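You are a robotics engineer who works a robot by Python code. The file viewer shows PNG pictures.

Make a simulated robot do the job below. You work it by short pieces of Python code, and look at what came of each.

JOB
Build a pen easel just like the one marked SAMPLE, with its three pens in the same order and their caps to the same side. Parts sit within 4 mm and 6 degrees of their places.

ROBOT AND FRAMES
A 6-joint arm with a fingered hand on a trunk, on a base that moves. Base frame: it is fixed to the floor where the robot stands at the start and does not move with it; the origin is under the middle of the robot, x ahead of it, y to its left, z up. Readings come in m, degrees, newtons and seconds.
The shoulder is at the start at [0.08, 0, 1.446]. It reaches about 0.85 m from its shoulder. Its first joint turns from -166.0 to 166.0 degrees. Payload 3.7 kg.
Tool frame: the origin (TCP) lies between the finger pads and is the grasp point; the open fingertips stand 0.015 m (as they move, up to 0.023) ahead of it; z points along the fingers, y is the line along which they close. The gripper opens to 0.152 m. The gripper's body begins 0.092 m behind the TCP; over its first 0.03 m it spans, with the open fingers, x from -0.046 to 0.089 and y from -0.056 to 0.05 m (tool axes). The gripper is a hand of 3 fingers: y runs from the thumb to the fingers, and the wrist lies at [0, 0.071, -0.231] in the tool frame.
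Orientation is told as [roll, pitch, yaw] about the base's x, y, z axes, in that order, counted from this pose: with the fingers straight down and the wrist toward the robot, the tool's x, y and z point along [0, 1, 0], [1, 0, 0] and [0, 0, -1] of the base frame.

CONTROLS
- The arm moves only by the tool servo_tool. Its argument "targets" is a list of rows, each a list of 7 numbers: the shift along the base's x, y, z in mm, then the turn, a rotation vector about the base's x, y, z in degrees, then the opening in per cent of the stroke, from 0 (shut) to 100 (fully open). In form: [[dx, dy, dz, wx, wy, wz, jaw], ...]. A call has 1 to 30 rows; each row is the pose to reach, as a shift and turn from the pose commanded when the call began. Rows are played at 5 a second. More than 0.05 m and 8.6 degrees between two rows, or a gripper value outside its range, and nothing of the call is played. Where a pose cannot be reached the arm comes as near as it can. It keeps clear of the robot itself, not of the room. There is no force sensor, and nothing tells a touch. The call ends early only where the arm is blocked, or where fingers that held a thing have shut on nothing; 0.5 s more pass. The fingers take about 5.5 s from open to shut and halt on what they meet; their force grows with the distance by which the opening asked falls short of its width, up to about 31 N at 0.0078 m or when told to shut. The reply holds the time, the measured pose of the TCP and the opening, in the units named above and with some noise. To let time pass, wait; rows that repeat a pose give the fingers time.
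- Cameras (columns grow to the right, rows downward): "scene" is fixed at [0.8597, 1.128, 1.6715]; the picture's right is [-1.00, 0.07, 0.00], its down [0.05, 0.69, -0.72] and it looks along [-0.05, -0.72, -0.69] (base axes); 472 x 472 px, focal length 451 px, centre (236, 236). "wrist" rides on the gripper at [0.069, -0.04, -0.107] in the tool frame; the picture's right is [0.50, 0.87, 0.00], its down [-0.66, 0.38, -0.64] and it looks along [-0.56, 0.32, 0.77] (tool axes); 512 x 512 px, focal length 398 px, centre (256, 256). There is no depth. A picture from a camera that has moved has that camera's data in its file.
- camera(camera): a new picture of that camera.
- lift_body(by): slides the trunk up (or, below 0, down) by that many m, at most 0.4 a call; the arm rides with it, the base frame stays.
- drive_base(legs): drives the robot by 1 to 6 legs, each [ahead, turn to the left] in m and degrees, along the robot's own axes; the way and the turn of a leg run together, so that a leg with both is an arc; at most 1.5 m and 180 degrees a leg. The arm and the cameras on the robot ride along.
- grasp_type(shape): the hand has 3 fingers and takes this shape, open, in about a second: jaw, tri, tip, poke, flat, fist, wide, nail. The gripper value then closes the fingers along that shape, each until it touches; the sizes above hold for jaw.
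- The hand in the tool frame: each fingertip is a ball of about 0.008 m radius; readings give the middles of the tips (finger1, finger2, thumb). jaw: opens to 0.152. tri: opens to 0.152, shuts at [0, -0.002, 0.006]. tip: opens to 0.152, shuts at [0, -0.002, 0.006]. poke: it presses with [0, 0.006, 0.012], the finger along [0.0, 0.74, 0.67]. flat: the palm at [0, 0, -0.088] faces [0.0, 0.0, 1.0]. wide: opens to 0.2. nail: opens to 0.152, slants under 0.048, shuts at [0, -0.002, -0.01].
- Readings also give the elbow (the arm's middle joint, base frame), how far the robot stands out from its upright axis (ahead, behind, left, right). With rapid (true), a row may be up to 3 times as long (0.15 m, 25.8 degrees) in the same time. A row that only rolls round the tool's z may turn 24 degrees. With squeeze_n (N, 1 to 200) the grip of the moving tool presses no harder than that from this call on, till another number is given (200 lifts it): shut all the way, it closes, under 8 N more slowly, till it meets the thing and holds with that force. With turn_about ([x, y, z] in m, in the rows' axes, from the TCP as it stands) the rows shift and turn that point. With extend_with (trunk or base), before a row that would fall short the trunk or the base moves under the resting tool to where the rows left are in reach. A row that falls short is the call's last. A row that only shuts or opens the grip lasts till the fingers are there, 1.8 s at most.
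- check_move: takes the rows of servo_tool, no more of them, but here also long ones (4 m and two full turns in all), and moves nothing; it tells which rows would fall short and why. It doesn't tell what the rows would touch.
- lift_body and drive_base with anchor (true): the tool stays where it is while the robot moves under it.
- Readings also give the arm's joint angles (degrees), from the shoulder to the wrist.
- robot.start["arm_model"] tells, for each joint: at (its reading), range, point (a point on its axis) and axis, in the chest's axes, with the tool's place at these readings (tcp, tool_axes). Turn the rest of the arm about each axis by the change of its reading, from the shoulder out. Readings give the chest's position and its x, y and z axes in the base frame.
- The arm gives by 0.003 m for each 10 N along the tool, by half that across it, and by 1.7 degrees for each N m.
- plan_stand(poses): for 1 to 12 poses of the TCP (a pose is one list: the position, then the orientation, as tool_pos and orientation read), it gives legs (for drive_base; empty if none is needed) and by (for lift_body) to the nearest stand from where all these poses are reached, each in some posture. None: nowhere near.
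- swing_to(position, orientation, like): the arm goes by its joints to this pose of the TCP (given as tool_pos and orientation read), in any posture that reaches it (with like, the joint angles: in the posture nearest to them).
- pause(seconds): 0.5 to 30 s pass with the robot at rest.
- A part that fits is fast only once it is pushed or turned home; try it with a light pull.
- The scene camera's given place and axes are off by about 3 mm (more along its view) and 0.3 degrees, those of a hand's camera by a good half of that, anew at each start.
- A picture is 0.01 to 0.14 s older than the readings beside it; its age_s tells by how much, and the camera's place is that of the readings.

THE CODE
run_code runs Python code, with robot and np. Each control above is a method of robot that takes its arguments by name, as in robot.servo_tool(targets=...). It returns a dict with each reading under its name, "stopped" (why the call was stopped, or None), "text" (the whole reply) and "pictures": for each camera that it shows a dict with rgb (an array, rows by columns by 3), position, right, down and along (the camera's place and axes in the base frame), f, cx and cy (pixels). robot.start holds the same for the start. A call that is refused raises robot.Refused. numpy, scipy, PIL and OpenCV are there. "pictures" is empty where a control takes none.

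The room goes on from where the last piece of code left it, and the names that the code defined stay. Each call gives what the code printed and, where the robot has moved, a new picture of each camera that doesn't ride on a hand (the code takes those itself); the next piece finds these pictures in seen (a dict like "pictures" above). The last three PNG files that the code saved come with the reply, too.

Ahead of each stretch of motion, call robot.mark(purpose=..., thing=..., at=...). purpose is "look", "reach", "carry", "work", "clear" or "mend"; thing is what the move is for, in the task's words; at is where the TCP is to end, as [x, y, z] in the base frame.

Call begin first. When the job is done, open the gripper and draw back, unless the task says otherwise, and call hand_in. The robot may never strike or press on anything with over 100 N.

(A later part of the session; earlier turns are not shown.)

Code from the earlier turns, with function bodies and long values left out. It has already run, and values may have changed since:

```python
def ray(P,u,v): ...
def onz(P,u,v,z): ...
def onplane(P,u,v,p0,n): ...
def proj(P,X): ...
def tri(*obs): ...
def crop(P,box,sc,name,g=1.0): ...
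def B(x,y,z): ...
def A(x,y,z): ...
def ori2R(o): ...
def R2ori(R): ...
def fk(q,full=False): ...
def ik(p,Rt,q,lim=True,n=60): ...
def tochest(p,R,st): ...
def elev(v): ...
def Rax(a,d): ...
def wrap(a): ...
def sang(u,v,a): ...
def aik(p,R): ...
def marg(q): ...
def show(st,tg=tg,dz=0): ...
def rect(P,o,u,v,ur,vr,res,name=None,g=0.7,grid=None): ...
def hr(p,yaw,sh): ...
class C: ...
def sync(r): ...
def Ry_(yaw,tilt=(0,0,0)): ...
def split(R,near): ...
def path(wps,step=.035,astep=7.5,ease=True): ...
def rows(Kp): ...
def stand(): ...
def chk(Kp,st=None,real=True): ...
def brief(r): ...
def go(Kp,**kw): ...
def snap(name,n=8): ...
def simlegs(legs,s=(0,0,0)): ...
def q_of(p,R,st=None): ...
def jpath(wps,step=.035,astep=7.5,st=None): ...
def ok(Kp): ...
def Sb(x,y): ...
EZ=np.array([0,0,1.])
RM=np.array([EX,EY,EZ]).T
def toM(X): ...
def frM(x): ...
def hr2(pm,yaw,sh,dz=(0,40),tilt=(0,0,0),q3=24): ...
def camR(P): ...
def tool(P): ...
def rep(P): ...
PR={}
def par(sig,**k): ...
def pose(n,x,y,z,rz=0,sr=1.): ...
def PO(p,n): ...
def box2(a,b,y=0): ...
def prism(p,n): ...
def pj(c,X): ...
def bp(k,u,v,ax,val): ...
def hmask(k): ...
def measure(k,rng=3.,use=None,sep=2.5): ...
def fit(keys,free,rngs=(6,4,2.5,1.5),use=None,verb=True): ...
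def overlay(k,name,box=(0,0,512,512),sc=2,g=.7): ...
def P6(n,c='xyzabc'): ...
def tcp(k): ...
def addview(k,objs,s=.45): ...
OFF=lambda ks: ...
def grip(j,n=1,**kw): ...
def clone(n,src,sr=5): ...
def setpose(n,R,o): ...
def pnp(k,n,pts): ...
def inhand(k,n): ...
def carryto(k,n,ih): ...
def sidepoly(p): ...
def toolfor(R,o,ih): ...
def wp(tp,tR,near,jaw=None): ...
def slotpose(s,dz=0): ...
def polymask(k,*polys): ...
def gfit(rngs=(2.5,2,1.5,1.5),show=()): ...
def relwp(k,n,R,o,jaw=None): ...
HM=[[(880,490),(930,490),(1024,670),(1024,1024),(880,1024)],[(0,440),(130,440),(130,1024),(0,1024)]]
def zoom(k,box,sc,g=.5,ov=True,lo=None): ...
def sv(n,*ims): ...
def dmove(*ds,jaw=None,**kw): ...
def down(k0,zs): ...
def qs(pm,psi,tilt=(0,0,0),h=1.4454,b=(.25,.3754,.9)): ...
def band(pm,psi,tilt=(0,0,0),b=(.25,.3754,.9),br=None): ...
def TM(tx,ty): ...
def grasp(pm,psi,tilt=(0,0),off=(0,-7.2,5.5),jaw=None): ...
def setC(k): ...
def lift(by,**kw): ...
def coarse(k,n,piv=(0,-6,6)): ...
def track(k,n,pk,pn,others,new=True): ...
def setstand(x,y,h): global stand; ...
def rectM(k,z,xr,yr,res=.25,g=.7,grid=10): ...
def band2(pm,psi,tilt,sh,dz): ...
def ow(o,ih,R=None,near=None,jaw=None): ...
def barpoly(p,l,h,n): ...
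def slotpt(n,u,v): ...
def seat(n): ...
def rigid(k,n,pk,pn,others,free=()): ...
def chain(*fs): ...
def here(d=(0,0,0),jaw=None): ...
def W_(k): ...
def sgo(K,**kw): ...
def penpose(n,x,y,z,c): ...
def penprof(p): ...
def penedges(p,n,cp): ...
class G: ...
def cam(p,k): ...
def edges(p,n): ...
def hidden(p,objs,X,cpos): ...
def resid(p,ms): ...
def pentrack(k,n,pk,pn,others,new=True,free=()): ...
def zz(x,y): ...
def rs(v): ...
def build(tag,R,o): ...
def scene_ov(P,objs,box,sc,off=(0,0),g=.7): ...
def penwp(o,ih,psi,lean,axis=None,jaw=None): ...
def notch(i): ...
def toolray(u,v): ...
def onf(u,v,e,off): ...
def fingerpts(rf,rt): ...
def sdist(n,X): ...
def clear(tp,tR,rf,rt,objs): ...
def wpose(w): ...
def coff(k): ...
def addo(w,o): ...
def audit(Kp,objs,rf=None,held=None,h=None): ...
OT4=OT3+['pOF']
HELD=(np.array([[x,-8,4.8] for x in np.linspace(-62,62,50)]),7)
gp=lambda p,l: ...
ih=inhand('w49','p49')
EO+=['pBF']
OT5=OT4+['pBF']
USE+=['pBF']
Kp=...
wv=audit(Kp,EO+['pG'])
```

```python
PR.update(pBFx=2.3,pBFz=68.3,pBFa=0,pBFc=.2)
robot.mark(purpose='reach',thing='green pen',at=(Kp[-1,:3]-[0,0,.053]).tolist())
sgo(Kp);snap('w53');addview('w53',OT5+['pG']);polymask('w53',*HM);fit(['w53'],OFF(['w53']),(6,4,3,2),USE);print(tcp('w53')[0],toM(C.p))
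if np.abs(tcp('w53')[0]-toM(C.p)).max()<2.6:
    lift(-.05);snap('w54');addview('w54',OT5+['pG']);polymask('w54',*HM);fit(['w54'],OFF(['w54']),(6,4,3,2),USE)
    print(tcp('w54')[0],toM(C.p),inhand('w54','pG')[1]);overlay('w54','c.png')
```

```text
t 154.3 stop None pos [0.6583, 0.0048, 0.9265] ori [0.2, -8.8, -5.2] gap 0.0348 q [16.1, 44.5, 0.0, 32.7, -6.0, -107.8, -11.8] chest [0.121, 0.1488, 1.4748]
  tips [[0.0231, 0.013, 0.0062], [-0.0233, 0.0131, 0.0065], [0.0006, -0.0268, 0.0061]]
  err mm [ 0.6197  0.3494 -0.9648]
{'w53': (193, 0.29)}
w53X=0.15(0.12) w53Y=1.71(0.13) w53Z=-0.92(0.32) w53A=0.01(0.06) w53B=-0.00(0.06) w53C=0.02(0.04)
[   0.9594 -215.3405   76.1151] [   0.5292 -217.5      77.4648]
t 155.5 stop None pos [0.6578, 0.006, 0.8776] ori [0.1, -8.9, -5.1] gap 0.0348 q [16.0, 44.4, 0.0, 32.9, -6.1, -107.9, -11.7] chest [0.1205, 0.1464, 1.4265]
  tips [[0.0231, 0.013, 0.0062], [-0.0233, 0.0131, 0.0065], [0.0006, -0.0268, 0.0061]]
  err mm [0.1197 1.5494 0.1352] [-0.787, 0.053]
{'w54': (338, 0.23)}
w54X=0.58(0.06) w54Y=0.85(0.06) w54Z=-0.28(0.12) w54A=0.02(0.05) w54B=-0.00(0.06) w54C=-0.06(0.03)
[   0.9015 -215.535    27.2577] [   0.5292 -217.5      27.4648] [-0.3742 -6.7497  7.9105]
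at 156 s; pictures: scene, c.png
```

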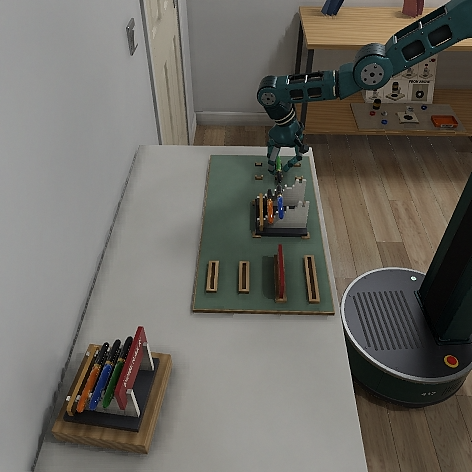

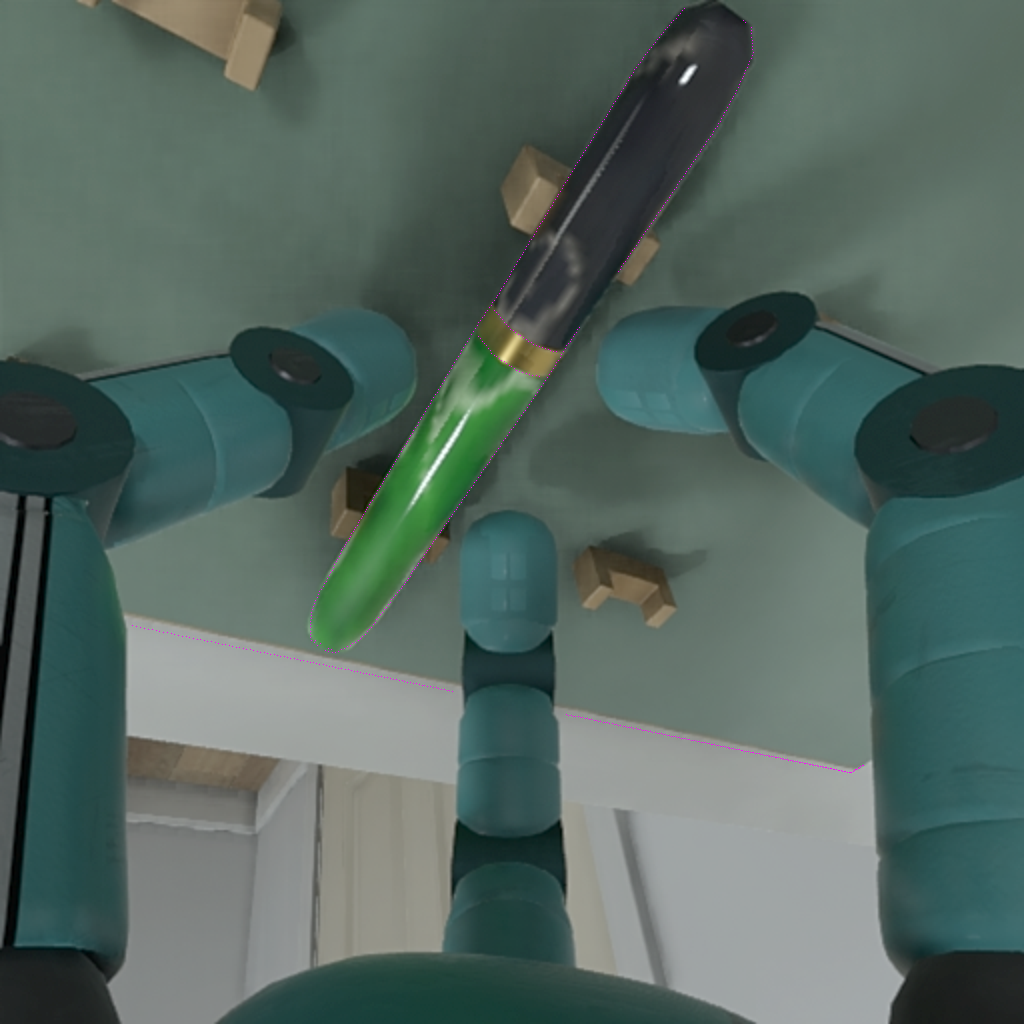

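```python
dmove((.1,-.3,-2.9,20),(.1,-.3,-2.9,0),squeeze_n=10)
pentrack('w55','p55','w54','pG',OT5)
robot.mark(purpose='carry',thing='green pen',at=frM([-31,-1,91]).tolist())
if 2.5<inhand('w55','p55')[1][2]<7:
    lift(.022);pentrack('w56','p56','w55','p55',OT5);overlay('w56','c.png')
    ih=inhand('w56','p56')
    for lean in(-5,0,5,10,15,20,25):
        p_=wpose(penwp([-23.5,-1.2,84.4],ih,180,lean));print(lean,clear(*p_,8,19.5,EO),clear(*p_,21,21,EO),q_of(frM(p_[0]),RM@p_[1]).round())
```

```text
t 157.4 stop None pos [0.6594, 0.006, 0.8737] ori [0.1, -8.9, -5.2] gap 0.0147 q [16.0, 45.2, 0.0, 30.8, -6.0, -106.4, -11.5] chest [0.1214, 0.1482, 1.4266]
  tips [[0.0091, 0.0048, 0.0045], [-0.0084, 0.0052, 0.0043], [0.0004, -0.02, 0.0068]]
  err mm [ 1.6489  1.8576 -0.8648]
{'w55': (297, 0.23)}
w55X=0.00(0.60) w55Y=0.00(0.60) w55Z=-0.01(0.60) w55A=-0.00(0.06) w55B=-0.00(0.06) w55C=-0.00(0.06) p55x=-5.36(0.60) p55y=-217.43(0.60) p55z=18.23(0.61) p55a=0.48(0.14) p55c=-179.57(0.09)
tcp [   1.365  -216.5373   23.4671] cmd [   0.6292 -217.8      24.5648] inhand [-0.8569 -7.4569  4.139 ] axis [-1.     -0.0008  0.0068]
t 158.4 stop None pos [0.6588, 0.0049, 0.8955] ori [0.1, -8.9, -5.2] gap 0.0145 q [16.1, 45.2, 0.0, 30.5, -6.0, -106.3, -11.5] chest [0.1225, 0.1479, 1.4482]
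  tips [[0.0082, 0.0047, 0.0039], [-0.0082, 0.0053, 0.0041], [0.0004, -0.02, 0.0068]]
  err mm [ 1.0489  0.7576 -1.0648] [-0.809, 0.031]
{'w56': (296, 0.24)}
w56X=0.00(0.60) w56Y=-0.00(0.60) w56Z=0.00(0.60) w56A=0.00(0.06) w56B=-0.00(0.06) w56C=-0.00(0.06) p56x=-6.33(0.60) p56y=-217.82(0.60) p56z=39.75(0.61) p56a=0.18(0.16) p56c=-179.59(0.09)
tcp [   0.992  -216.9981   45.0579] cmd [   0.6292 -217.8      46.5648] inhand [-0.8004 -8.0539  4.1242] axis [-1.      0.0028  0.0011]
-5 {'sA': 3.6, 'sB': 4.1, 'rF': 62.3, 'pOF': 35.8, 'pBF': 6.2} {'sA': -5.3, 'sB': -5.1, 'rF': 61.1, 'pOF': 34.7, 'pBF': 5.4} [ -13.   12.    0.   95.  -14.  -64. -160.]
0 {'sA': 3.9, 'sB': 4.4, 'rF': 61.8, 'pOF': 35.2, 'pBF': 5.6} {'sA': -3.1, 'sB': -2.9, 'rF': 60.6, 'pOF': 34.0, 'pBF': 4.5} [ -12.   15.    0.   91.  -12.  -68. -162.]
5 {'sA': 4.6, 'sB': 5.0, 'rF': 60.9, 'pOF': 34.7, 'pBF': 5.0} {'sA': -2.9, 'sB': -2.5, 'rF': 59.7, 'pOF': 33.5, 'pBF': 3.8} [ -12.   19.    0.   87.  -10.  -72. -163.]
10 {'sA': 5.5, 'sB': 5.9, 'rF': 59.4, 'pOF': 33.8, 'pBF': 4.5} {'sA': -2.7, 'sB': -2.3, 'rF': 58.2, 'pOF': 32.6, 'pBF': 3.2} [ -11.   22.    0.   83.   -8.  -76. -164.]
15 {'sA': 6.2, 'sB': 6.7, 'rF': 57.3, 'pOF': 32.5, 'pBF': 3.8} {'sA': -2.4, 'sB': -2.0, 'rF': 56.2, 'pOF': 31.3, 'pBF': 2.6} [ -10.   26.    0.   77.   -6.  -79. -165.]
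20 {'sA': 6.6, 'sB': 7.1, 'rF': 54.1, 'pOF': 30.7, 'pBF': 2.9} {'sA': -1.7, 'sB': -1.3, 'rF': 53.0, 'pOF': 29.5, 'pBF': 1.8} [  -9.   30.    0.   70.   -5.  -81. -166.]
25 {'sA': 7.4, 'sB': 7.8, 'rF': 50.3, 'pOF': 28.5, 'pBF': 1.9} {'sA': -0.7, 'sB': -0.4, 'rF': 49.3, 'pOF': 27.3, 'pBF': 0.6} [  -9.   35.    0.   62.   -4.  -82. -166.]
at 158 s; pictures: scene, c.png
```

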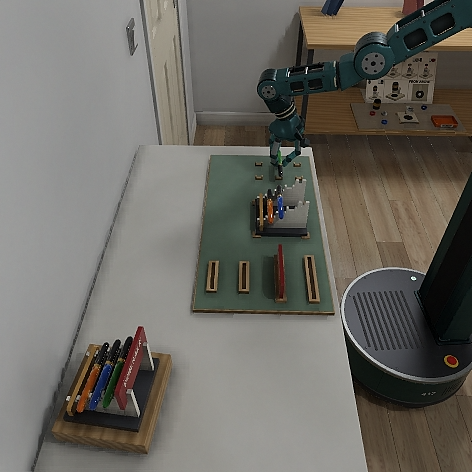

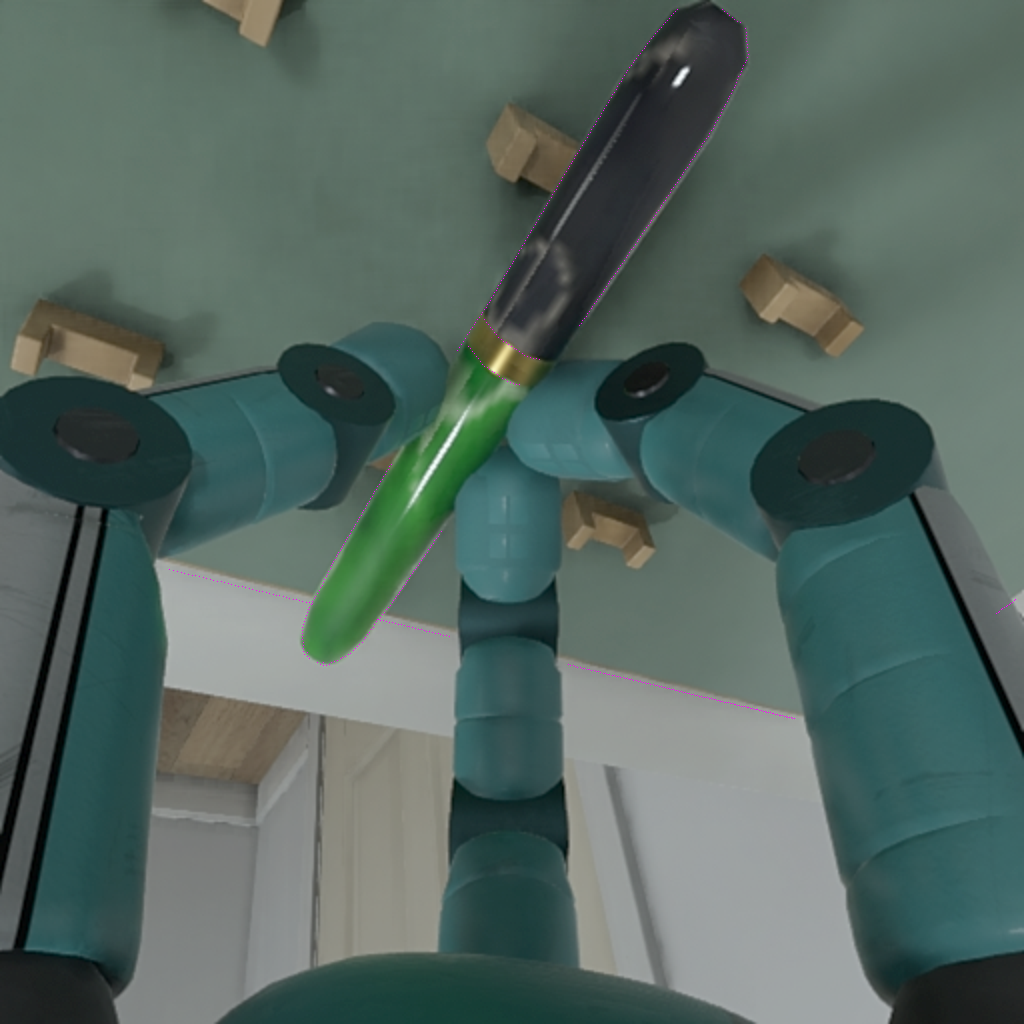

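```python
w_=penwp([-22.8,-2.2,99],ih,180,12)
K1,K2=chain(lambda:jpath([(frM([28,-170,128]),90,TM(0,0))],astep=8),lambda:path([(frM([-10,-60,142]),152,TM(0,8)),(w_[0]+[0.002,-.003,.022],w_[1],w_[2]),w_],step=.022,astep=8))
w1_,w2_=audit(K1[::3],EO,held=HELD),audit(K2,EO,held=HELD);print(w1_,w2_)
if min(w1_[1],w2_[1])>4:
    sgo(K1);sgo(K2)
    pentrack('w57','p57','w56','p56',OT5,free=P6('sA')+P6('sB')+P6('rF','xc')+P6('pOF','xy')+P6('pBF','xy')+P6('b','xyc'));overlay('w57','c.png');print(notch(0))
```

```text
[   6. -215.   48.] -2 [ -0. -10.] marg 8.8 q3 32 held-pBF 79.5
[  29. -195.   62.] 20 [  4. -13.] marg 11.0 q3 40 held-pBF 65.6
[  39. -178.   78.] 43 [  7. -12.] marg 13.2 q3 48 held-pBF 64.8
[  38. -168.   98.] 65 [ 7. -7.] marg 15.5 q3 56 pBF 79.2
[  30. -169.  123.] 87 [ 1. -1.] marg 17.8 q3 65 pBF 96.9
[  26. -165.  130.] 94 [0. 0.] marg 19.0 q3 69 pBF 99.2
[  22. -153.  135.] 102 [0. 1.] marg 20.5 q3 73 pBF 91.1
[  17. -141.  138.] 110 [0. 2.] marg 22.1 q3 77 pBF 81.7
[  13. -127.  140.] 118 [0. 3.] marg 23.6 q3 80 pBF 72.5
[   8. -113.  141.] 125 [0. 4.] marg 24.9 q3 82 pBF 64.1
[  3. -98. 142.] 133 [0. 5.] marg 26.0 q3 84 sA 56.8
[ -2. -82. 142.] 141 [1. 6.] marg 27.0 q3 86 sA 44.7
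[ -8. -66. 142.] 149 [1. 7.] marg 23.4 q3 87 sA 35.4
[-13. -50. 141.] 157 [1. 9.] marg 17.7 q3 88 sA 28.9
[-19. -32. 139.] 165 [ 1. 10.] marg 12.3 q3 88 sA 24.5
[-24. -13. 133.] 172 [ 1. 12.] marg 7.2 q3 87 held-sA 21.8
[-29.  -4. 116.] 175 [ 1. 12.] marg 6.6 q3 84 held-sA 9.2
[-30.  -3. 105.] 175 [ 1. 12.] marg 7.0 q3 83 held-sA 7.4
(8.8, 64.8) (6.6, 7.4)
t 161.6 stop None pos [0.6912, 0.0492, 0.9768] ori [-0.1, 0.1, 90.2] gap 0.0144 q [2.7, 35.3, 0.0, 66.1, -40.3, -96.4, -99.8] chest [0.122, 0.148, 1.4481]
  tips [[0.0082, 0.0039, 0.005], [-0.0082, 0.0053, 0.0041], [0.0004, -0.02, 0.0068]]
  err mm [ 1.6227  0.101  -1.2   ]
t 165.3 stop None pos [0.6489, 0.221, 0.9556] ori [0.1, -11.8, 174.7] gap 0.0144 q [-10.5, 24.3, 0.0, 82.7, -7.3, -79.9, -165.0] chest [0.1222, 0.148, 1.4482]
  tips [[0.0082, 0.0039, 0.005], [-0.0083, 0.0056, 0.0026], [0.0004, -0.02, 0.0068]]
  err mm [0.8708 0.1383 0.8917]
{'w57': (1093, 0.16)}
w57X=-0.08(0.21) w57Y=-0.16(0.47) w57Z=-0.52(0.11) w57A=-0.01(0.05) w57B=0.05(0.05) w57C=0.00(0.04) p57x=-21.98(0.23) p57y=-1.76(0.49) p57z=100.64(0.22) p57a=0.16(0.19) p57c=0.25(0.09) sAx=-0.52(0.22) sAy=-46.32(0.48) sAz=19.00(0.03) sAa=0.04(0.08) sAb=-0.00(0.02) sAc=0.48(0.07) sBx=-0.76(0.18) sBy=43.83(0.80) sBz=19.00(0.03) sBa=0.07(0.66) sBb=-0.00(0.02) sBc=-0.12(0.40) rFx=52.16(0.19) rFc=0.25(0.09) pOFx=29.37(0.19) pOFy=-2.27(0.47) pBFx=4.10(0.20) pBFy=-1.01(0.47) bx=0.00(10.00) by=-1.31(0.48) bc=-0.09(0.21)
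tcp [-29.6694  -1.9741 105.1975] cmd [-29.8195  -3.0102 104.7083] inhand [-0.1963 -8.4629  2.8689] axis [-1.      0.0024 -0.0014]
(array([-22.7075, -46.5514,  84.1357]), array([-22.9416,  43.7995,  84.1387]))
at 165 s; pictures: scene, c.png
```

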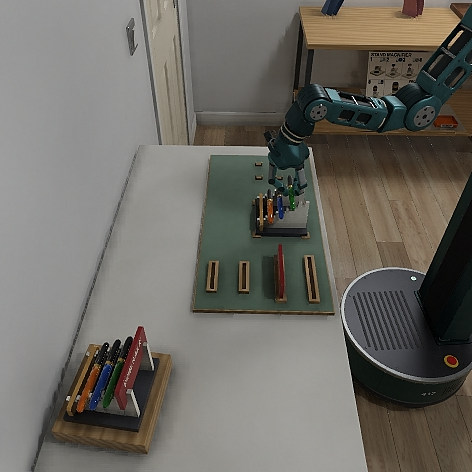

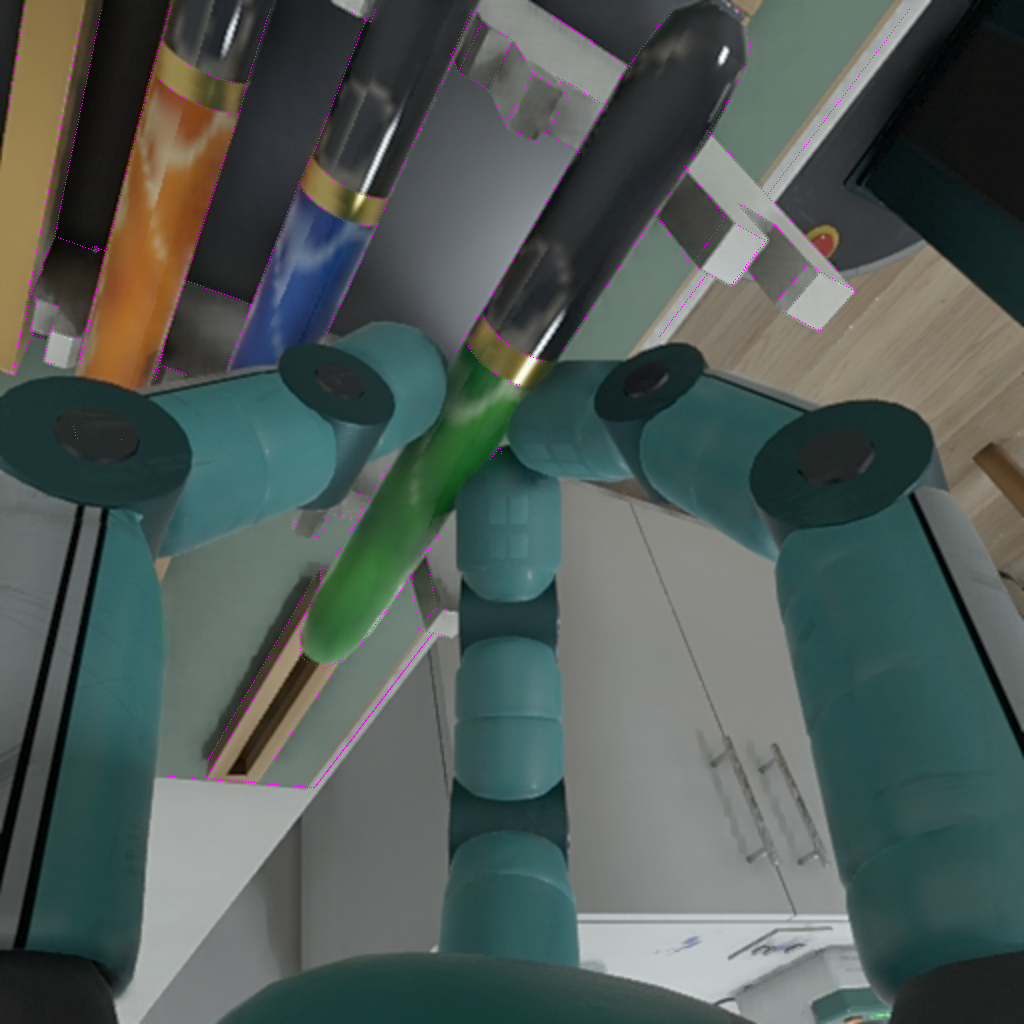

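```python
dmove((-.8,.5,-2),(-.8,.5,-6),(-.8,.5,-10),(-.8,.5,-13.5),(-.8,.5,-15.8))
pentrack('w58','p58','w57','p57',OT5);overlay('w58','c.png')
```

```text
t 166.8 stop None pos [0.6475, 0.2224, 0.9406] ori [0.1, -11.8, 174.7] gap 0.0144 q [-10.8, 23.8, 0.0, 80.2, -7.5, -76.9, -164.4] chest [0.1223, 0.1481, 1.4481]
  tips [[0.0082, 0.0039, 0.005], [-0.0086, 0.0041, 0.0031], [0.0004, -0.02, 0.0068]]
  err mm [0.2192 0.9639 1.6917]
{'w58': (1200, 0.19)}
w58X=0.08(0.02) w58Y=0.37(0.02) w58Z=-0.45(0.04) w58A=-0.09(0.02) w58B=0.12(0.03) w58C=0.04(0.02) p58x=-23.03(0.08) p58y=0.26(0.05) p58z=84.30(0.13) p58a=0.78(0.19) p58c=0.07(0.10)
tcp [-30.3614  -0.5414  89.6617] cmd [-30.6195  -2.5102  88.9083] inhand [-0.7749 -8.2816  3.7251] axis [-0.9999  0.0008 -0.0133]
at 167 s; pictures: scene, c.png
```

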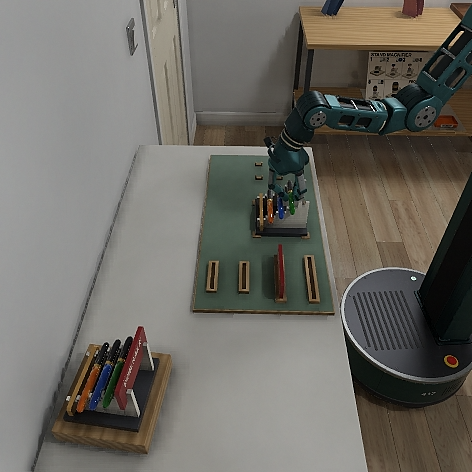

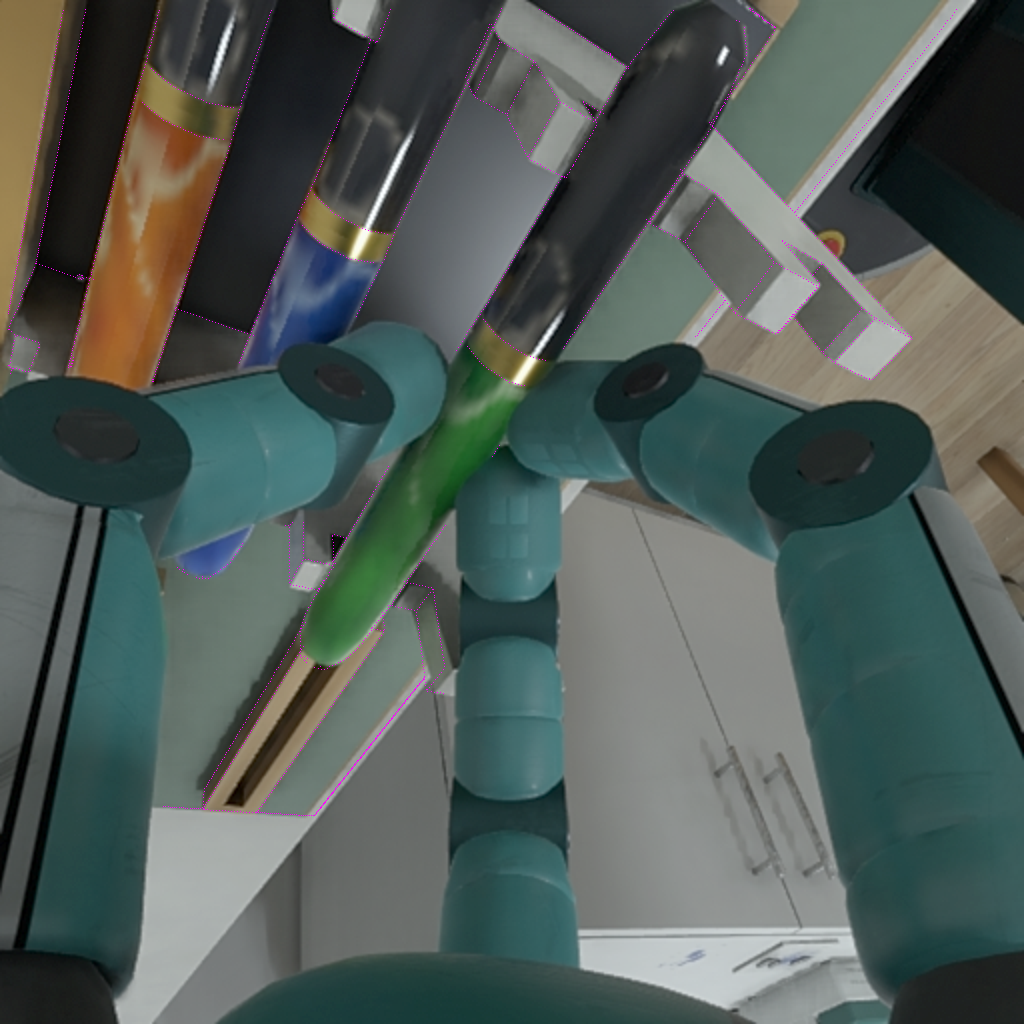

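```python
dmove((0,-1.3,.6,0),(0,-1.3,0,0))
robot.mark(purpose='clear',thing='green pen',at=frM([-24,-2,130]).tolist())
grip(12)
pentrack('w59','pGF','w58','p58',OT5,free=P6('sA','a'));overlay('w59','c.png')
```

```text
t 167.3 stop None pos [0.6488, 0.2212, 0.9384] ori [0.1, -11.8, 174.7] gap 0.0144 q [-10.6, 23.8, 0.0, 80.1, -7.4, -76.8, -164.5] chest [0.1221, 0.1481, 1.4481]
  tips [[0.0082, 0.0039, 0.005], [-0.0086, 0.0041, 0.0031], [0.0004, -0.02, 0.0068]]
  err mm [ 1.6438  1.058  -0.5083]
t 168.2 stop None pos [0.6488, 0.2216, 0.9391] ori [0.1, -11.8, 174.7] gap 0.0193 q [-10.6, 23.8, 0.0, 80.1, -7.4, -76.7, -164.6] chest [0.1228, 0.1487, 1.4486]
  tips [[0.016, 0.0086, 0.0059], [-0.017, 0.0104, 0.0067], [0.0002, -0.0186, 0.0076]]
  err mm [1.6438 1.458  0.1917]
{'w59': (1233, 0.22)}
w59X=0.93(0.03) w59Y=0.26(0.03) w59Z=0.45(0.04) w59A=-0.03(0.02) w59B=0.21(0.03) w59C=0.06(0.02) pGFx=-23.28(0.09) pGFy=-0.86(0.06) pGFz=84.14(0.14) pGFa=-0.16(0.19) pGFc=0.32(0.11) sAa=0.08(0.03)
tcp [-28.8637  -1.4968  88.9165] cmd [-30.6195  -3.8102  88.9083] inhand [-0.6209 -6.4646  3.5067] axis [-1.      0.0014  0.0028]
at 168 s; pictures: scene, c.png
```

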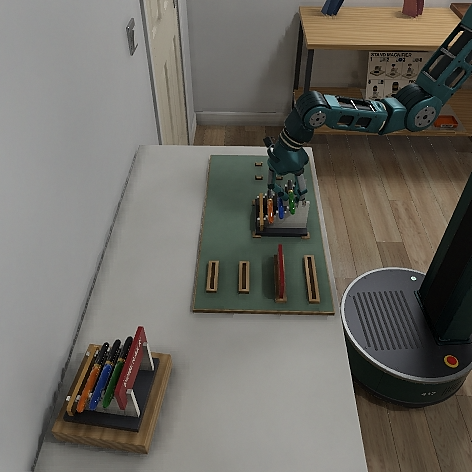

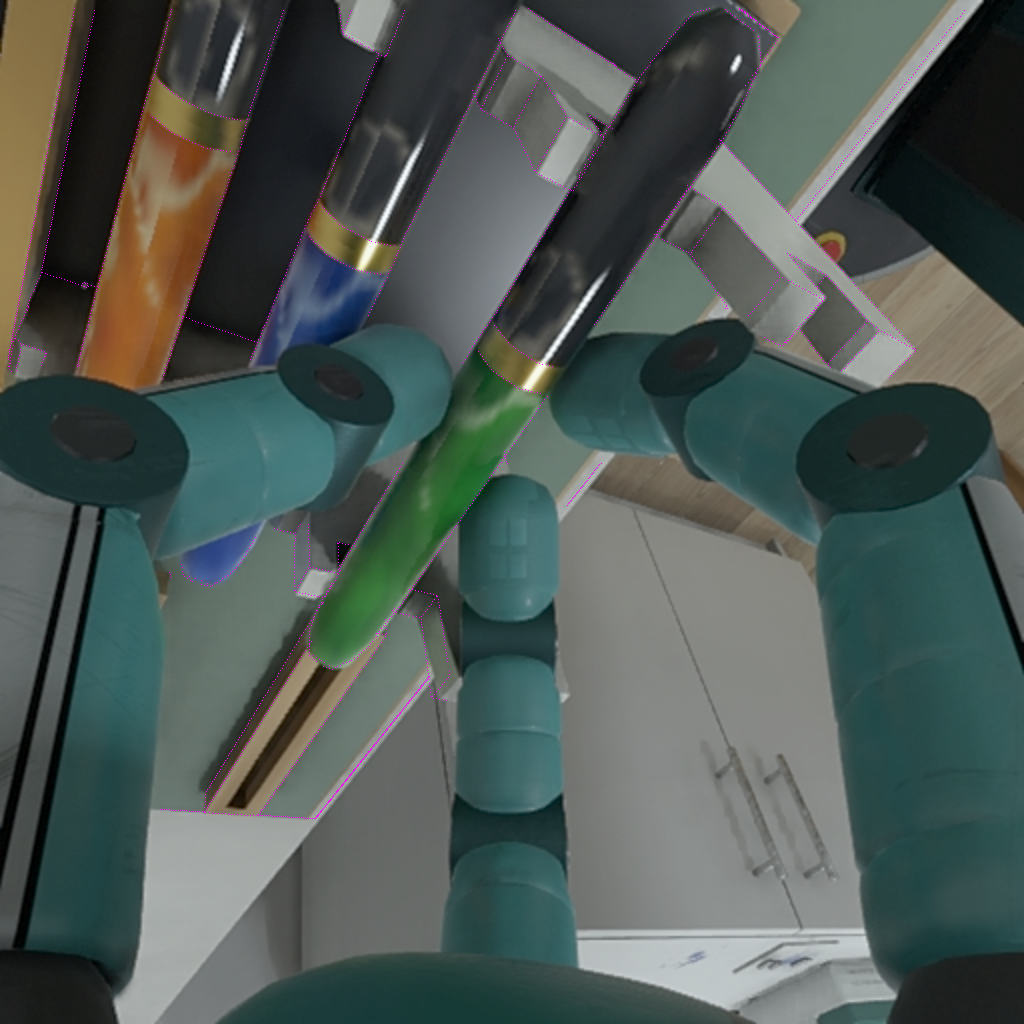

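```python
EO+=['pGF'];OT6=OT5+['pGF'];USE+=['pGF']
dmove((2.0,0,-.3,12),(2.8,0,3.5,13),(4,0,9,15.5),(6,0,19,20),(8,2,32,24))
snap('w60');addview('w60',OT6);polymask('w60',*HM);fit(['w60'],OFF(['w60']),(6,4,3,2),USE,verb=False)
fit(['w60'],OFF(['w60'])+P6('sA')+P6('sB')+P6('rF','xc')+P6('pOF','xy')+P6('pBF','xy')+P6('pGF','xyzc'),(3,2,1.5),USE);overlay('w60','b.png')
g_=grasp([9.6,212.5,52],180.15,(0,-4),(0,-5.5,5.8),24)
Kp=path([(frM([-15,45,140]),174.6,TM(0,5)),(g_[0]+RM@[0,-.03,.04],g_[1],g_[2]),(g_[0]+[0,0,.02],g_[1],g_[2]),g_],step=.025,astep=5)
wv=audit(Kp,EO+['h']);print(wv)
if wv[0]>1 and wv[1]>3 and abs(PR['pGFz']-84.2)<1.5:
    robot.mark(purpose='reach',thing='red FOR SALE sign of the easel',at=g_[0].tolist())
    sgo(Kp);snap('w61');addview('w61',OT6);polymask('w61',*HM);fit(['w61'],OFF(['w61']),(7,5,3,2,1.5),USE)
    print(tcp('w61')[0],toM(C.p));overlay('w61','c.png')
```

```text
t 169.7 stop None pos [0.656, 0.2226, 0.9712] ori [0.1, -11.7, 174.7] gap 0.0374 q [-10.5, 25.9, 0.0, 83.7, -7.2, -82.3, -165.4] chest [0.1222, 0.1481, 1.4483]
  tips [[0.0236, 0.0127, 0.0062], [-0.0231, 0.0129, 0.0058], [0.0004, -0.0257, 0.0069]]
  err mm [0.6889 1.2339 0.2917]
{'w60': (1143, 0.13)}
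w60X=-0.66(0.11) w60Y=-0.09(0.12) w60Z=-0.74(0.10) w60A=-0.05(0.04) w60B=0.03(0.05) w60C=0.08(0.02) sAx=-0.49(0.12) sAy=-46.47(0.13) sAz=19.00(0.03) sAa=-0.04(0.08) sAb=-0.00(0.02) sAc=0.35(0.07) sBx=-0.90(0.08) sBy=43.65(0.18) sBz=19.00(0.03) sBa=-0.25(0.21) sBb=-0.00(0.02) sBc=-0.20(0.10) rFx=52.00(0.08) rFc=0.31(0.10) pOFx=29.30(0.08) pOFy=-2.35(0.12) pBFx=4.06(0.09) pBFy=-1.07(0.12) pGFx=-22.13(0.18) pGFy=-1.92(0.19) pGFz=84.71(0.38) pGFc=0.17(0.06)
[-21.   8. 127.] 175 [ 1. 10.] marg 7.8 q3 85 sB 13.2
[-18.  29. 137.] 175 [1. 7.] marg 10.4 q3 87 sB 20.9
[-14.  51. 140.] 175 [0. 4.] marg 13.4 q3 87 sB 26.0
[-10.  74. 137.] 175 [0. 2.] marg 16.7 q3 85 sB 22.6
[ -7.  96. 132.] 175 [0. 0.] marg 20.2 q3 81 sB 28.5
[ -3. 118. 125.] 175 [-0. -1.] marg 23.9 q3 77 pGF 34.6
[  0. 140. 117.] 175 [-0. -3.] marg 28.0 q3 72 pGF 42.6
[  2. 161. 107.] 175 [-0. -4.] marg 32.2 q3 66 h 34.5
[  4. 182.  98.] 175 [-0. -4.] marg 36.8 q3 59 h 25.0
[  4. 203.  88.] 175 [-0. -4.] marg 41.9 q3 50 h 16.7
[  4. 212.  69.] 175 [-0. -4.] marg 37.3 q3 39 h 6.7
[  4. 212.  57.] 175 [-0. -4.] marg 31.4 q3 33 h 6.7
(7.8, 6.7)
t 172.7 stop None pos [0.7031, 0.4336, 0.9065] ori [0.1, 3.9, 174.7] gap 0.0374 q [-35.7, 44.2, 0.0, 32.0, -38.2, -47.0, -120.1] chest [0.1223, 0.148, 1.4483]
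  tips [[0.0236, 0.0127, 0.0062], [-0.0231, 0.0129, 0.0058], [0.0004, -0.0257, 0.0069]]
  err mm [ 1.0424  1.4481 -0.9022]
{'w61': (412, 0.19)}
w61X=0.20(0.03) w61Y=-0.18(0.03) w61Z=0.40(0.06) w61A=-0.08(0.04) w61B=-0.07(0.03) w61C=0.04(0.02)
[  4.2287 213.5813  57.2096] [  3.7088 212.4856  57.4022]
at 173 s; pictures: scene, b.png, c.png
```

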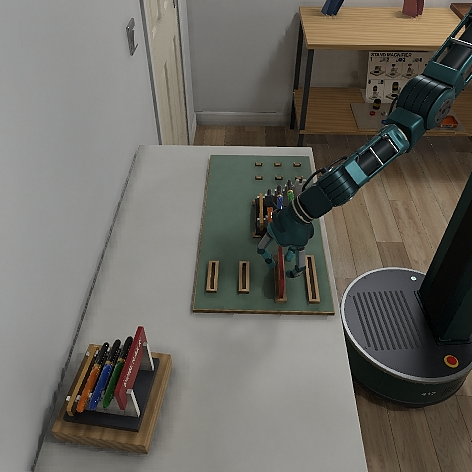

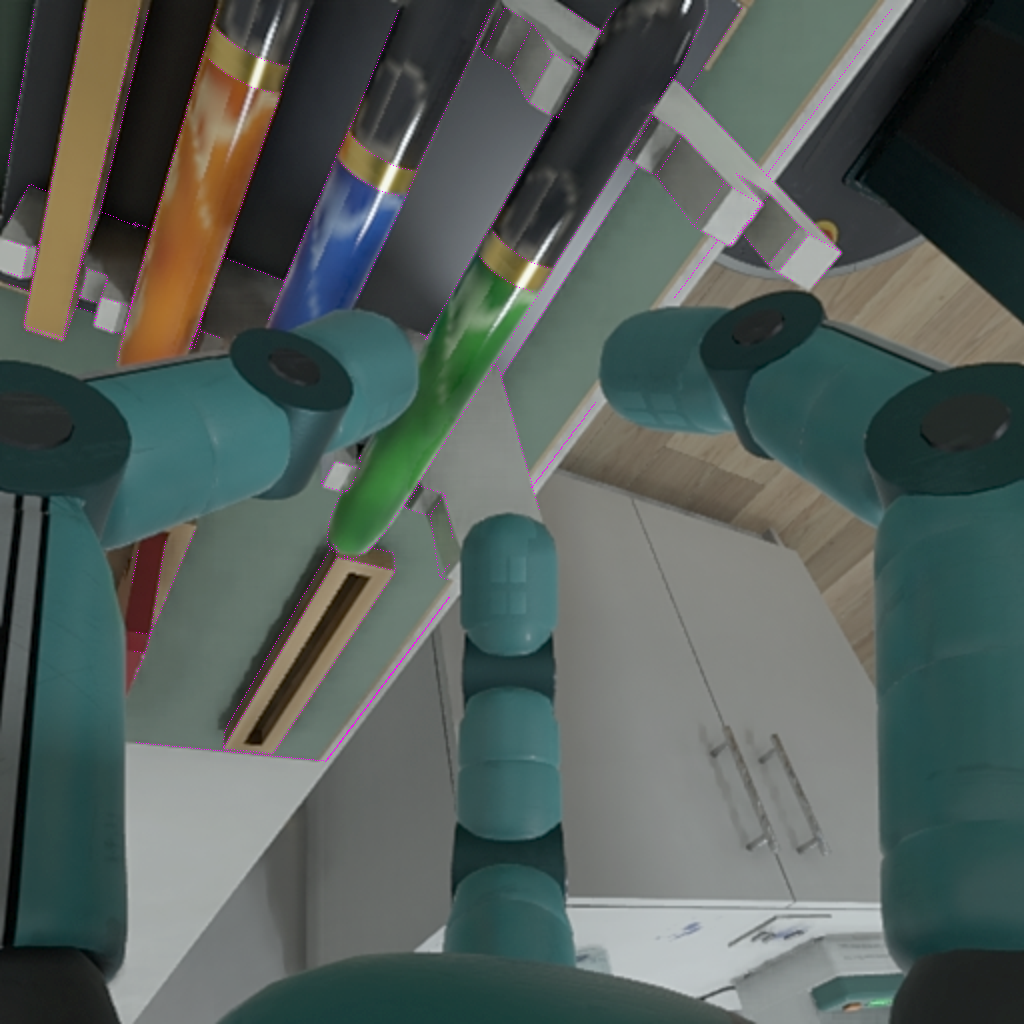

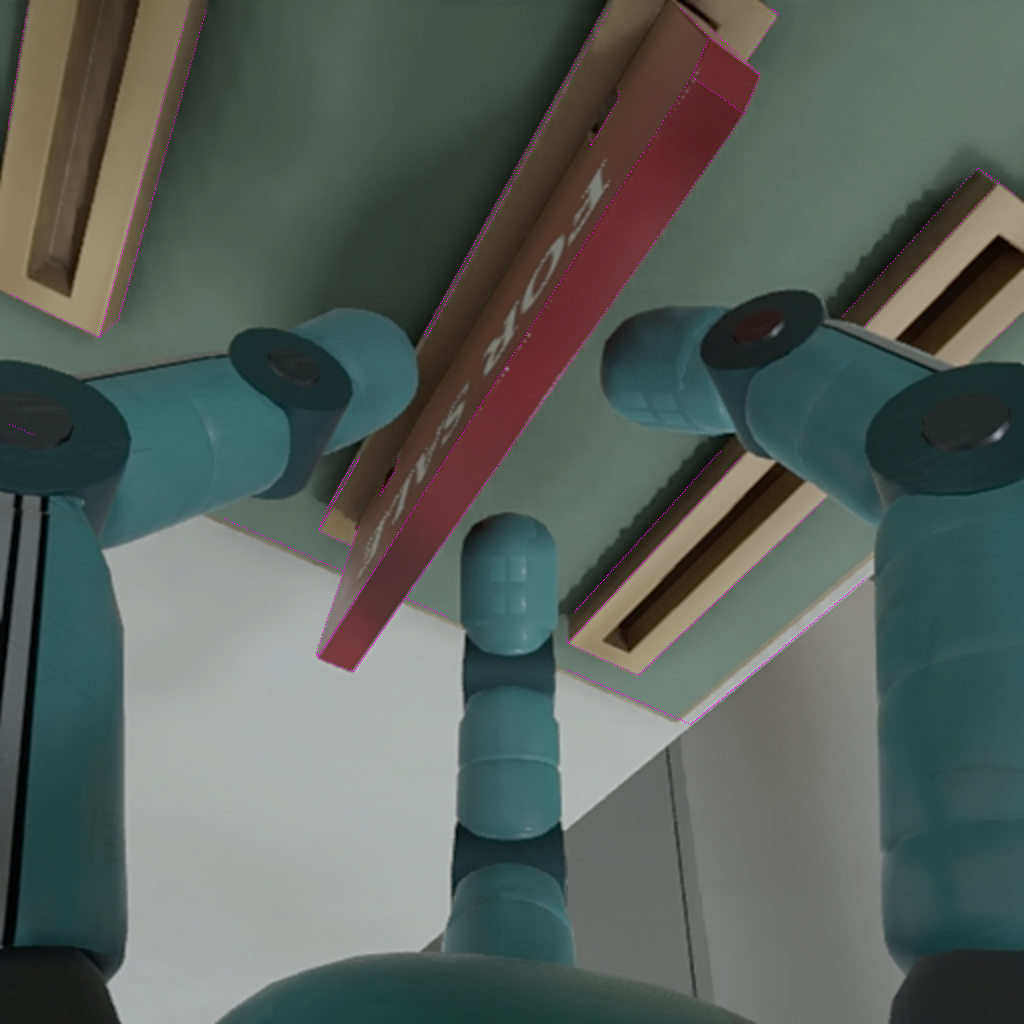

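```python
grip(0,squeeze_n=13)
OT7=[o for o in OT6 if o!='h']
robot.mark(purpose='carry',thing='red FOR SALE sign of the easel',at=frM([-56,-1.3,128]).tolist())
dmove((0,0,4),(0,0,11),(0,0,19),(0,0,29),(0,0,40))
track('w62','h62','w61','h',OT7);overlay('w62','c.png');print(inhand('w61','h')[1],inhand('w62','h62')[1])
```

```text
t 175.1 stop None pos [0.7031, 0.4336, 0.9063] ori [0.1, 3.9, 174.6] gap 0.01 q [-35.7, 44.2, 0.0, 32.0, -38.2, -47.0, -120.1] chest [0.1224, 0.1481, 1.4483]
  tips [[0.0059, 0.0033, 0.0061], [-0.0062, 0.0042, 0.0024], [0.0005, -0.0161, 0.0061]]
  err mm [ 1.0424  1.4481 -1.1022]
t 176.5 stop None pos [0.703, 0.4341, 0.9462] ori [0.1, 3.9, 174.7] gap 0.01 q [-35.9, 40.3, 0.0, 48.8, -32.6, -57.6, -129.3] chest [0.1224, 0.1479, 1.4483]
  tips [[0.0059, 0.0033, 0.0061], [-0.0062, 0.0042, 0.0024], [0.0005, -0.0161, 0.0061]]
  err mm [ 0.9424  1.9481 -1.2022]
coarse [-10.5   -2.01  -0.19  -1.49   0.84   0.74] 0.5
{'w62': (489, 0.11)}
h62x=9.78(0.07) h62y=214.95(0.10) h62z=47.00(0.16) h62a=-0.05(0.09) h62b=0.45(0.07) h62c=0.64(0.04) w62X=-0.45(0.10) w62Y=-0.48(0.11) w62Z=0.36(0.08) w62A=-0.01(0.05) w62B=-0.04(0.05) w62C=0.04(0.03)
tcp [  3.2738 213.7913  96.6881] cmd [  3.7088 212.4856  97.4022]
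[-0.4354 -1.8547 51.4577] [-1.3225 -3.0447 50.012 ]
at 177 s; pictures: scene, c.png
```

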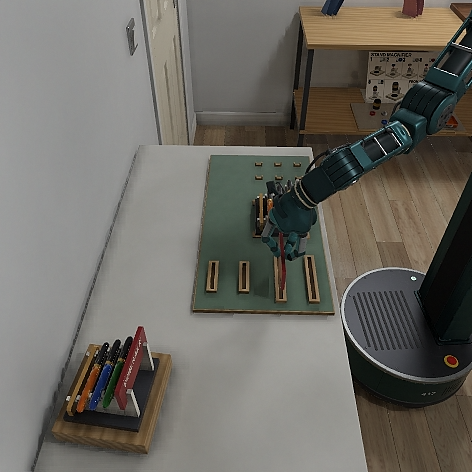

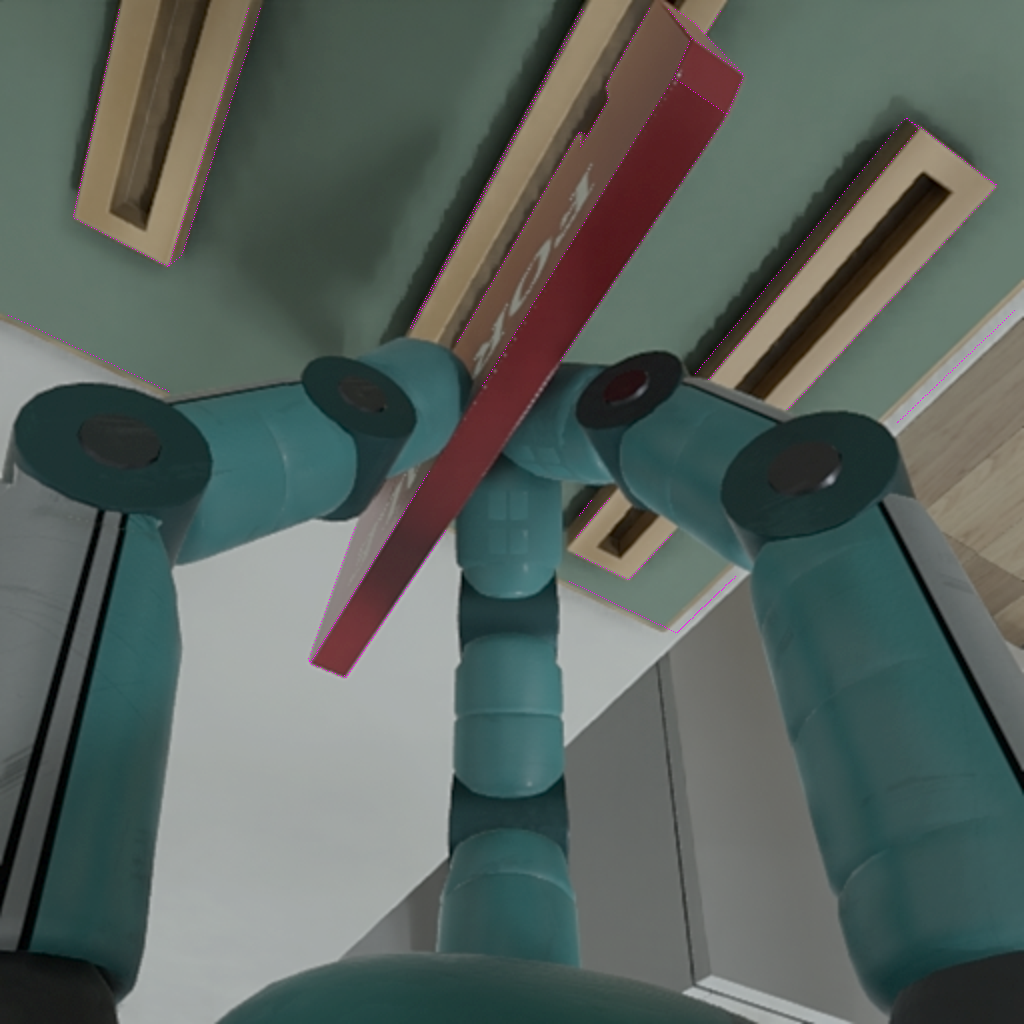

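```python
ih=inhand('w62','h62');uh=(PR['h0']+PR['h1'])/2;print(slotpt('sA',uh,75),slotpt('sB',uh,75))
Kp=path([ow([-8,180,92],ih),ow([-35,120,117],ih),ow([-48,40,117],ih),ow([-51.0,-2.6,112],ih)],step=.025)
HH=(np.array([ih[0]@[0,y,4]+ih[1] for y in np.linspace(-61,61,50)]),5.6)
wv=audit(Kp,EO,held=HH);print(wv)
if wv[0]>1 and wv[1]>4:
    sgo(Kp);rigid('w63','h63','w62','h62',OT7,P6('sA')+P6('sB')+P6('rF','xc')+P6('pOF','xy')+P6('pBF','xy')+P6('pGF','xy'));overlay('w63','c.png');print(slotpt('sA',uh,75),slotpt('sB',uh,75))
```

```text
[-50.3596 -46.7247  93.9957] [-50.769   44.157   94.0002]
[  1. 207. 107.] 175 [-0. -4.] marg 39.9 q3 55 held-pBF 74.5
[ -6. 195. 126.] 174 [-1. -4.] marg 35.9 q3 65 held-pBF 62.8
[-14. 180. 141.] 174 [-1. -4.] marg 32.3 q3 74 held-pGF 50.1
[-24. 162. 153.] 174 [-1. -4.] marg 29.1 q3 81 held-pGF 35.4
[-33. 143. 162.] 174 [-1. -4.] marg 26.2 q3 88 held-pGF 26.6
[-41. 122. 167.] 174 [-1. -4.] marg 23.5 q3 94 held-sB 15.9
[-46.  99. 167.] 174 [-1. -4.] marg 21.0 q3 99 held-sB 10.5
[-50.  77. 167.] 174 [-1. -4.] marg 18.4 q3 103 held-sB 10.5
[-53.  54. 167.] 174 [-1. -4.] marg 15.7 q3 106 held-sB 10.5
[-56.  31. 166.] 174 [-1. -4.] marg 12.9 q3 109 held-sB 10.6
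[-57.   8. 163.] 174 [-1. -4.] marg 10.2 q3 111 held-sA 8.5
[-58.  -4. 162.] 174 [-1. -4.] marg 8.8 q3 111 held-sA 6.7
(8.8, 6.7)
t 179.3 stop None pos [0.6212, 0.2243, 1.0117] ori [-0.1, 4.5, 174.6] gap 0.01 q [-14.8, 11.8, 0.0, 111.6, -13.7, -80.9, -163.5] chest [0.1224, 0.1478, 1.4483]
  tips [[0.0059, 0.0033, 0.0061], [-0.0062, 0.0042, 0.0024], [0.0005, -0.0161, 0.0061]]
  err mm [1.1946 1.4831 0.0687]
{'w63': (838, 0.16)}
w63X=-0.06(0.24) w63Y=0.44(0.20) w63Z=0.46(0.30) w63A=0.01(0.05) w63B=-0.00(0.05) w63C=0.00(0.04) h63x=-50.17(0.22) h63y=-0.47(0.20) h63z=112.61(0.33) h63a=0.22(0.09) h63b=-0.00(0.07) h63c=0.79(0.05) sAx=0.06(0.25) sAy=-46.61(0.46) sAz=19.00(0.03) sAa=-0.22(0.12) sAb=0.00(0.02) sAc=0.43(0.52) sBx=-0.43(0.20) sBy=43.72(0.18) sBz=19.00(0.03) sBa=-0.16(0.21) sBb=0.00(0.02) sBc=0.07(0.12) rFx=52.71(0.23) rFc=0.55(0.23) pOFx=29.63(0.20) pOFy=-1.94(0.67) pBFx=4.39(0.20) pBFy=-1.07(0.16) pGFx=-22.07(0.22) pGFy=-1.86(0.16)
tcp [-57.0895  -1.8883 162.1788] cmd [-57.9018  -3.7501 161.6313] inhand [-1.3626 -3.0721 49.9527]
[-49.8058 -46.6858  94.0014] [-50.2963  43.8664  94.0008]
at 179 s; pictures: scene, c.png
```

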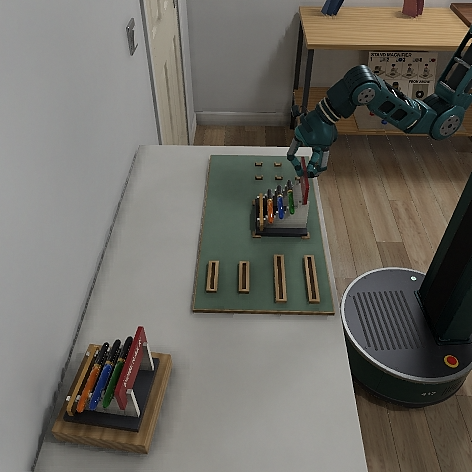

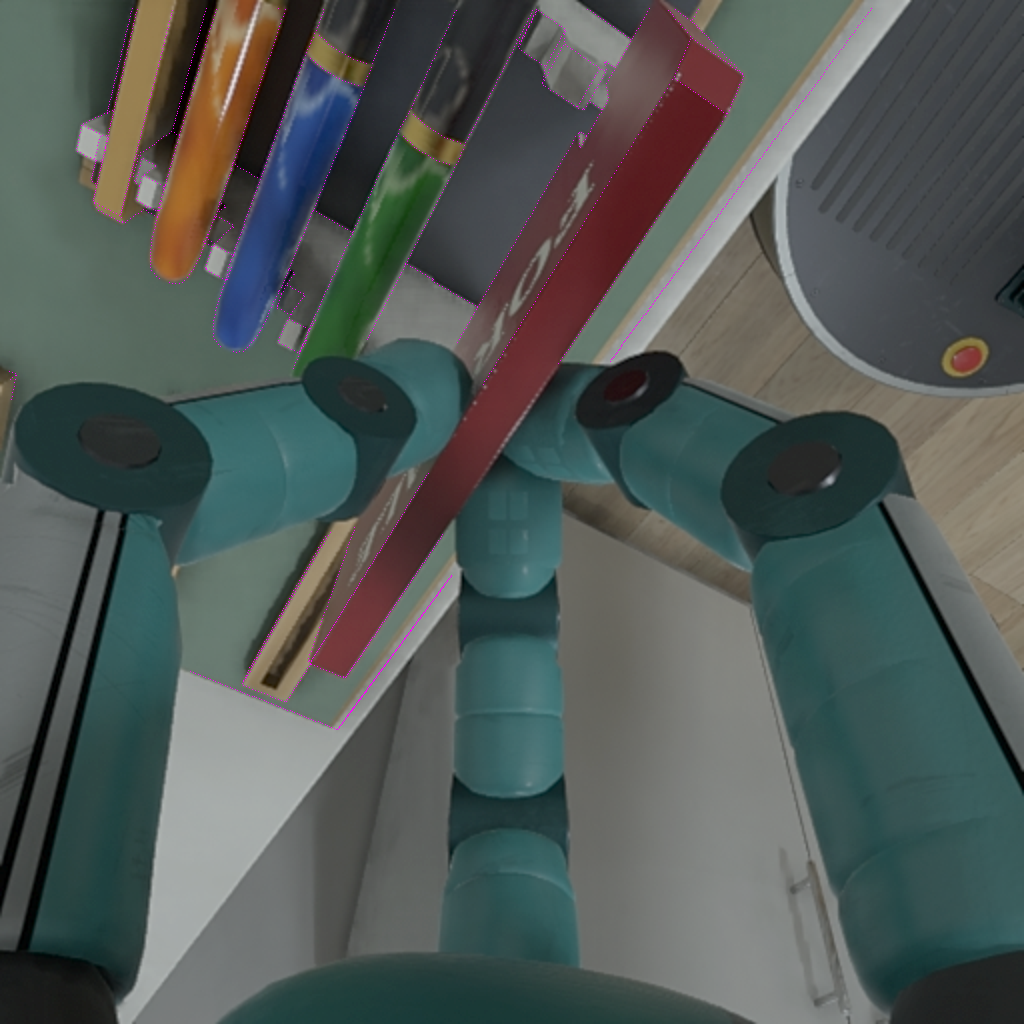

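```python
w_=relwp('w63','h63',Rax(EZ,.3),np.array([-50.05,-1.4,108]));print(toM(w_[0]),w_)
k0=np.r_[w_[0],w_[1],w_[2],0]
go(down(k0,[2.5,-1,-5,-9,-11]))
rigid('w64','h64','w63','h63',OT7,P6('sA','xya'));print(slotpt('sA',uh,75),slotpt('sB',uh,75))
sv('a.png',zoom('w64',(255,0,385,120),8,.6));overlay('w64','c.png')
```

```text
[-57.7909  -4.4293 157.0227] (array([0.6201, 0.2221, 1.007 ]), np.float64(173.78794184347697), array([-0.863 , -4.3563]), None)
t 180.6 stop None pos [0.6194, 0.2244, 0.9963] ori [0.5, 4.4, 174.1] gap 0.01 q [-15.3, 10.8, 0.0, 109.4, -15.0, -78.1, -162.1] chest [0.1225, 0.148, 1.4483]
  tips [[0.0059, 0.0033, 0.0061], [-0.0062, 0.0042, 0.0024], [0.0005, -0.0161, 0.0061]]
  err mm [-0.6506  2.2699  0.2773]
{'w64': (883, 0.17)}
w64X=1.01(0.06) w64Y=0.12(0.08) w64Z=0.25(0.21) w64A=-0.01(0.04) w64B=-0.01(0.04) w64C=0.10(0.03) h64x=-50.47(0.06) h64y=-0.99(0.10) h64z=97.02(0.26) h64a=-0.41(0.08) h64b=-0.18(0.07) h64c=0.35(0.05) sAx=-0.04(0.07) sAy=-46.46(0.14) sAa=-0.16(0.10)
tcp [-57.5304  -1.7887 146.5822] cmd [-57.7909  -4.4293 146.0227] inhand [-1.3134 -3.1901 49.9537]
[-49.8999 -46.6191  94.0013] [-50.2963  43.8664  94.0008]
at 181 s; pictures: scene, a.png, c.png
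```

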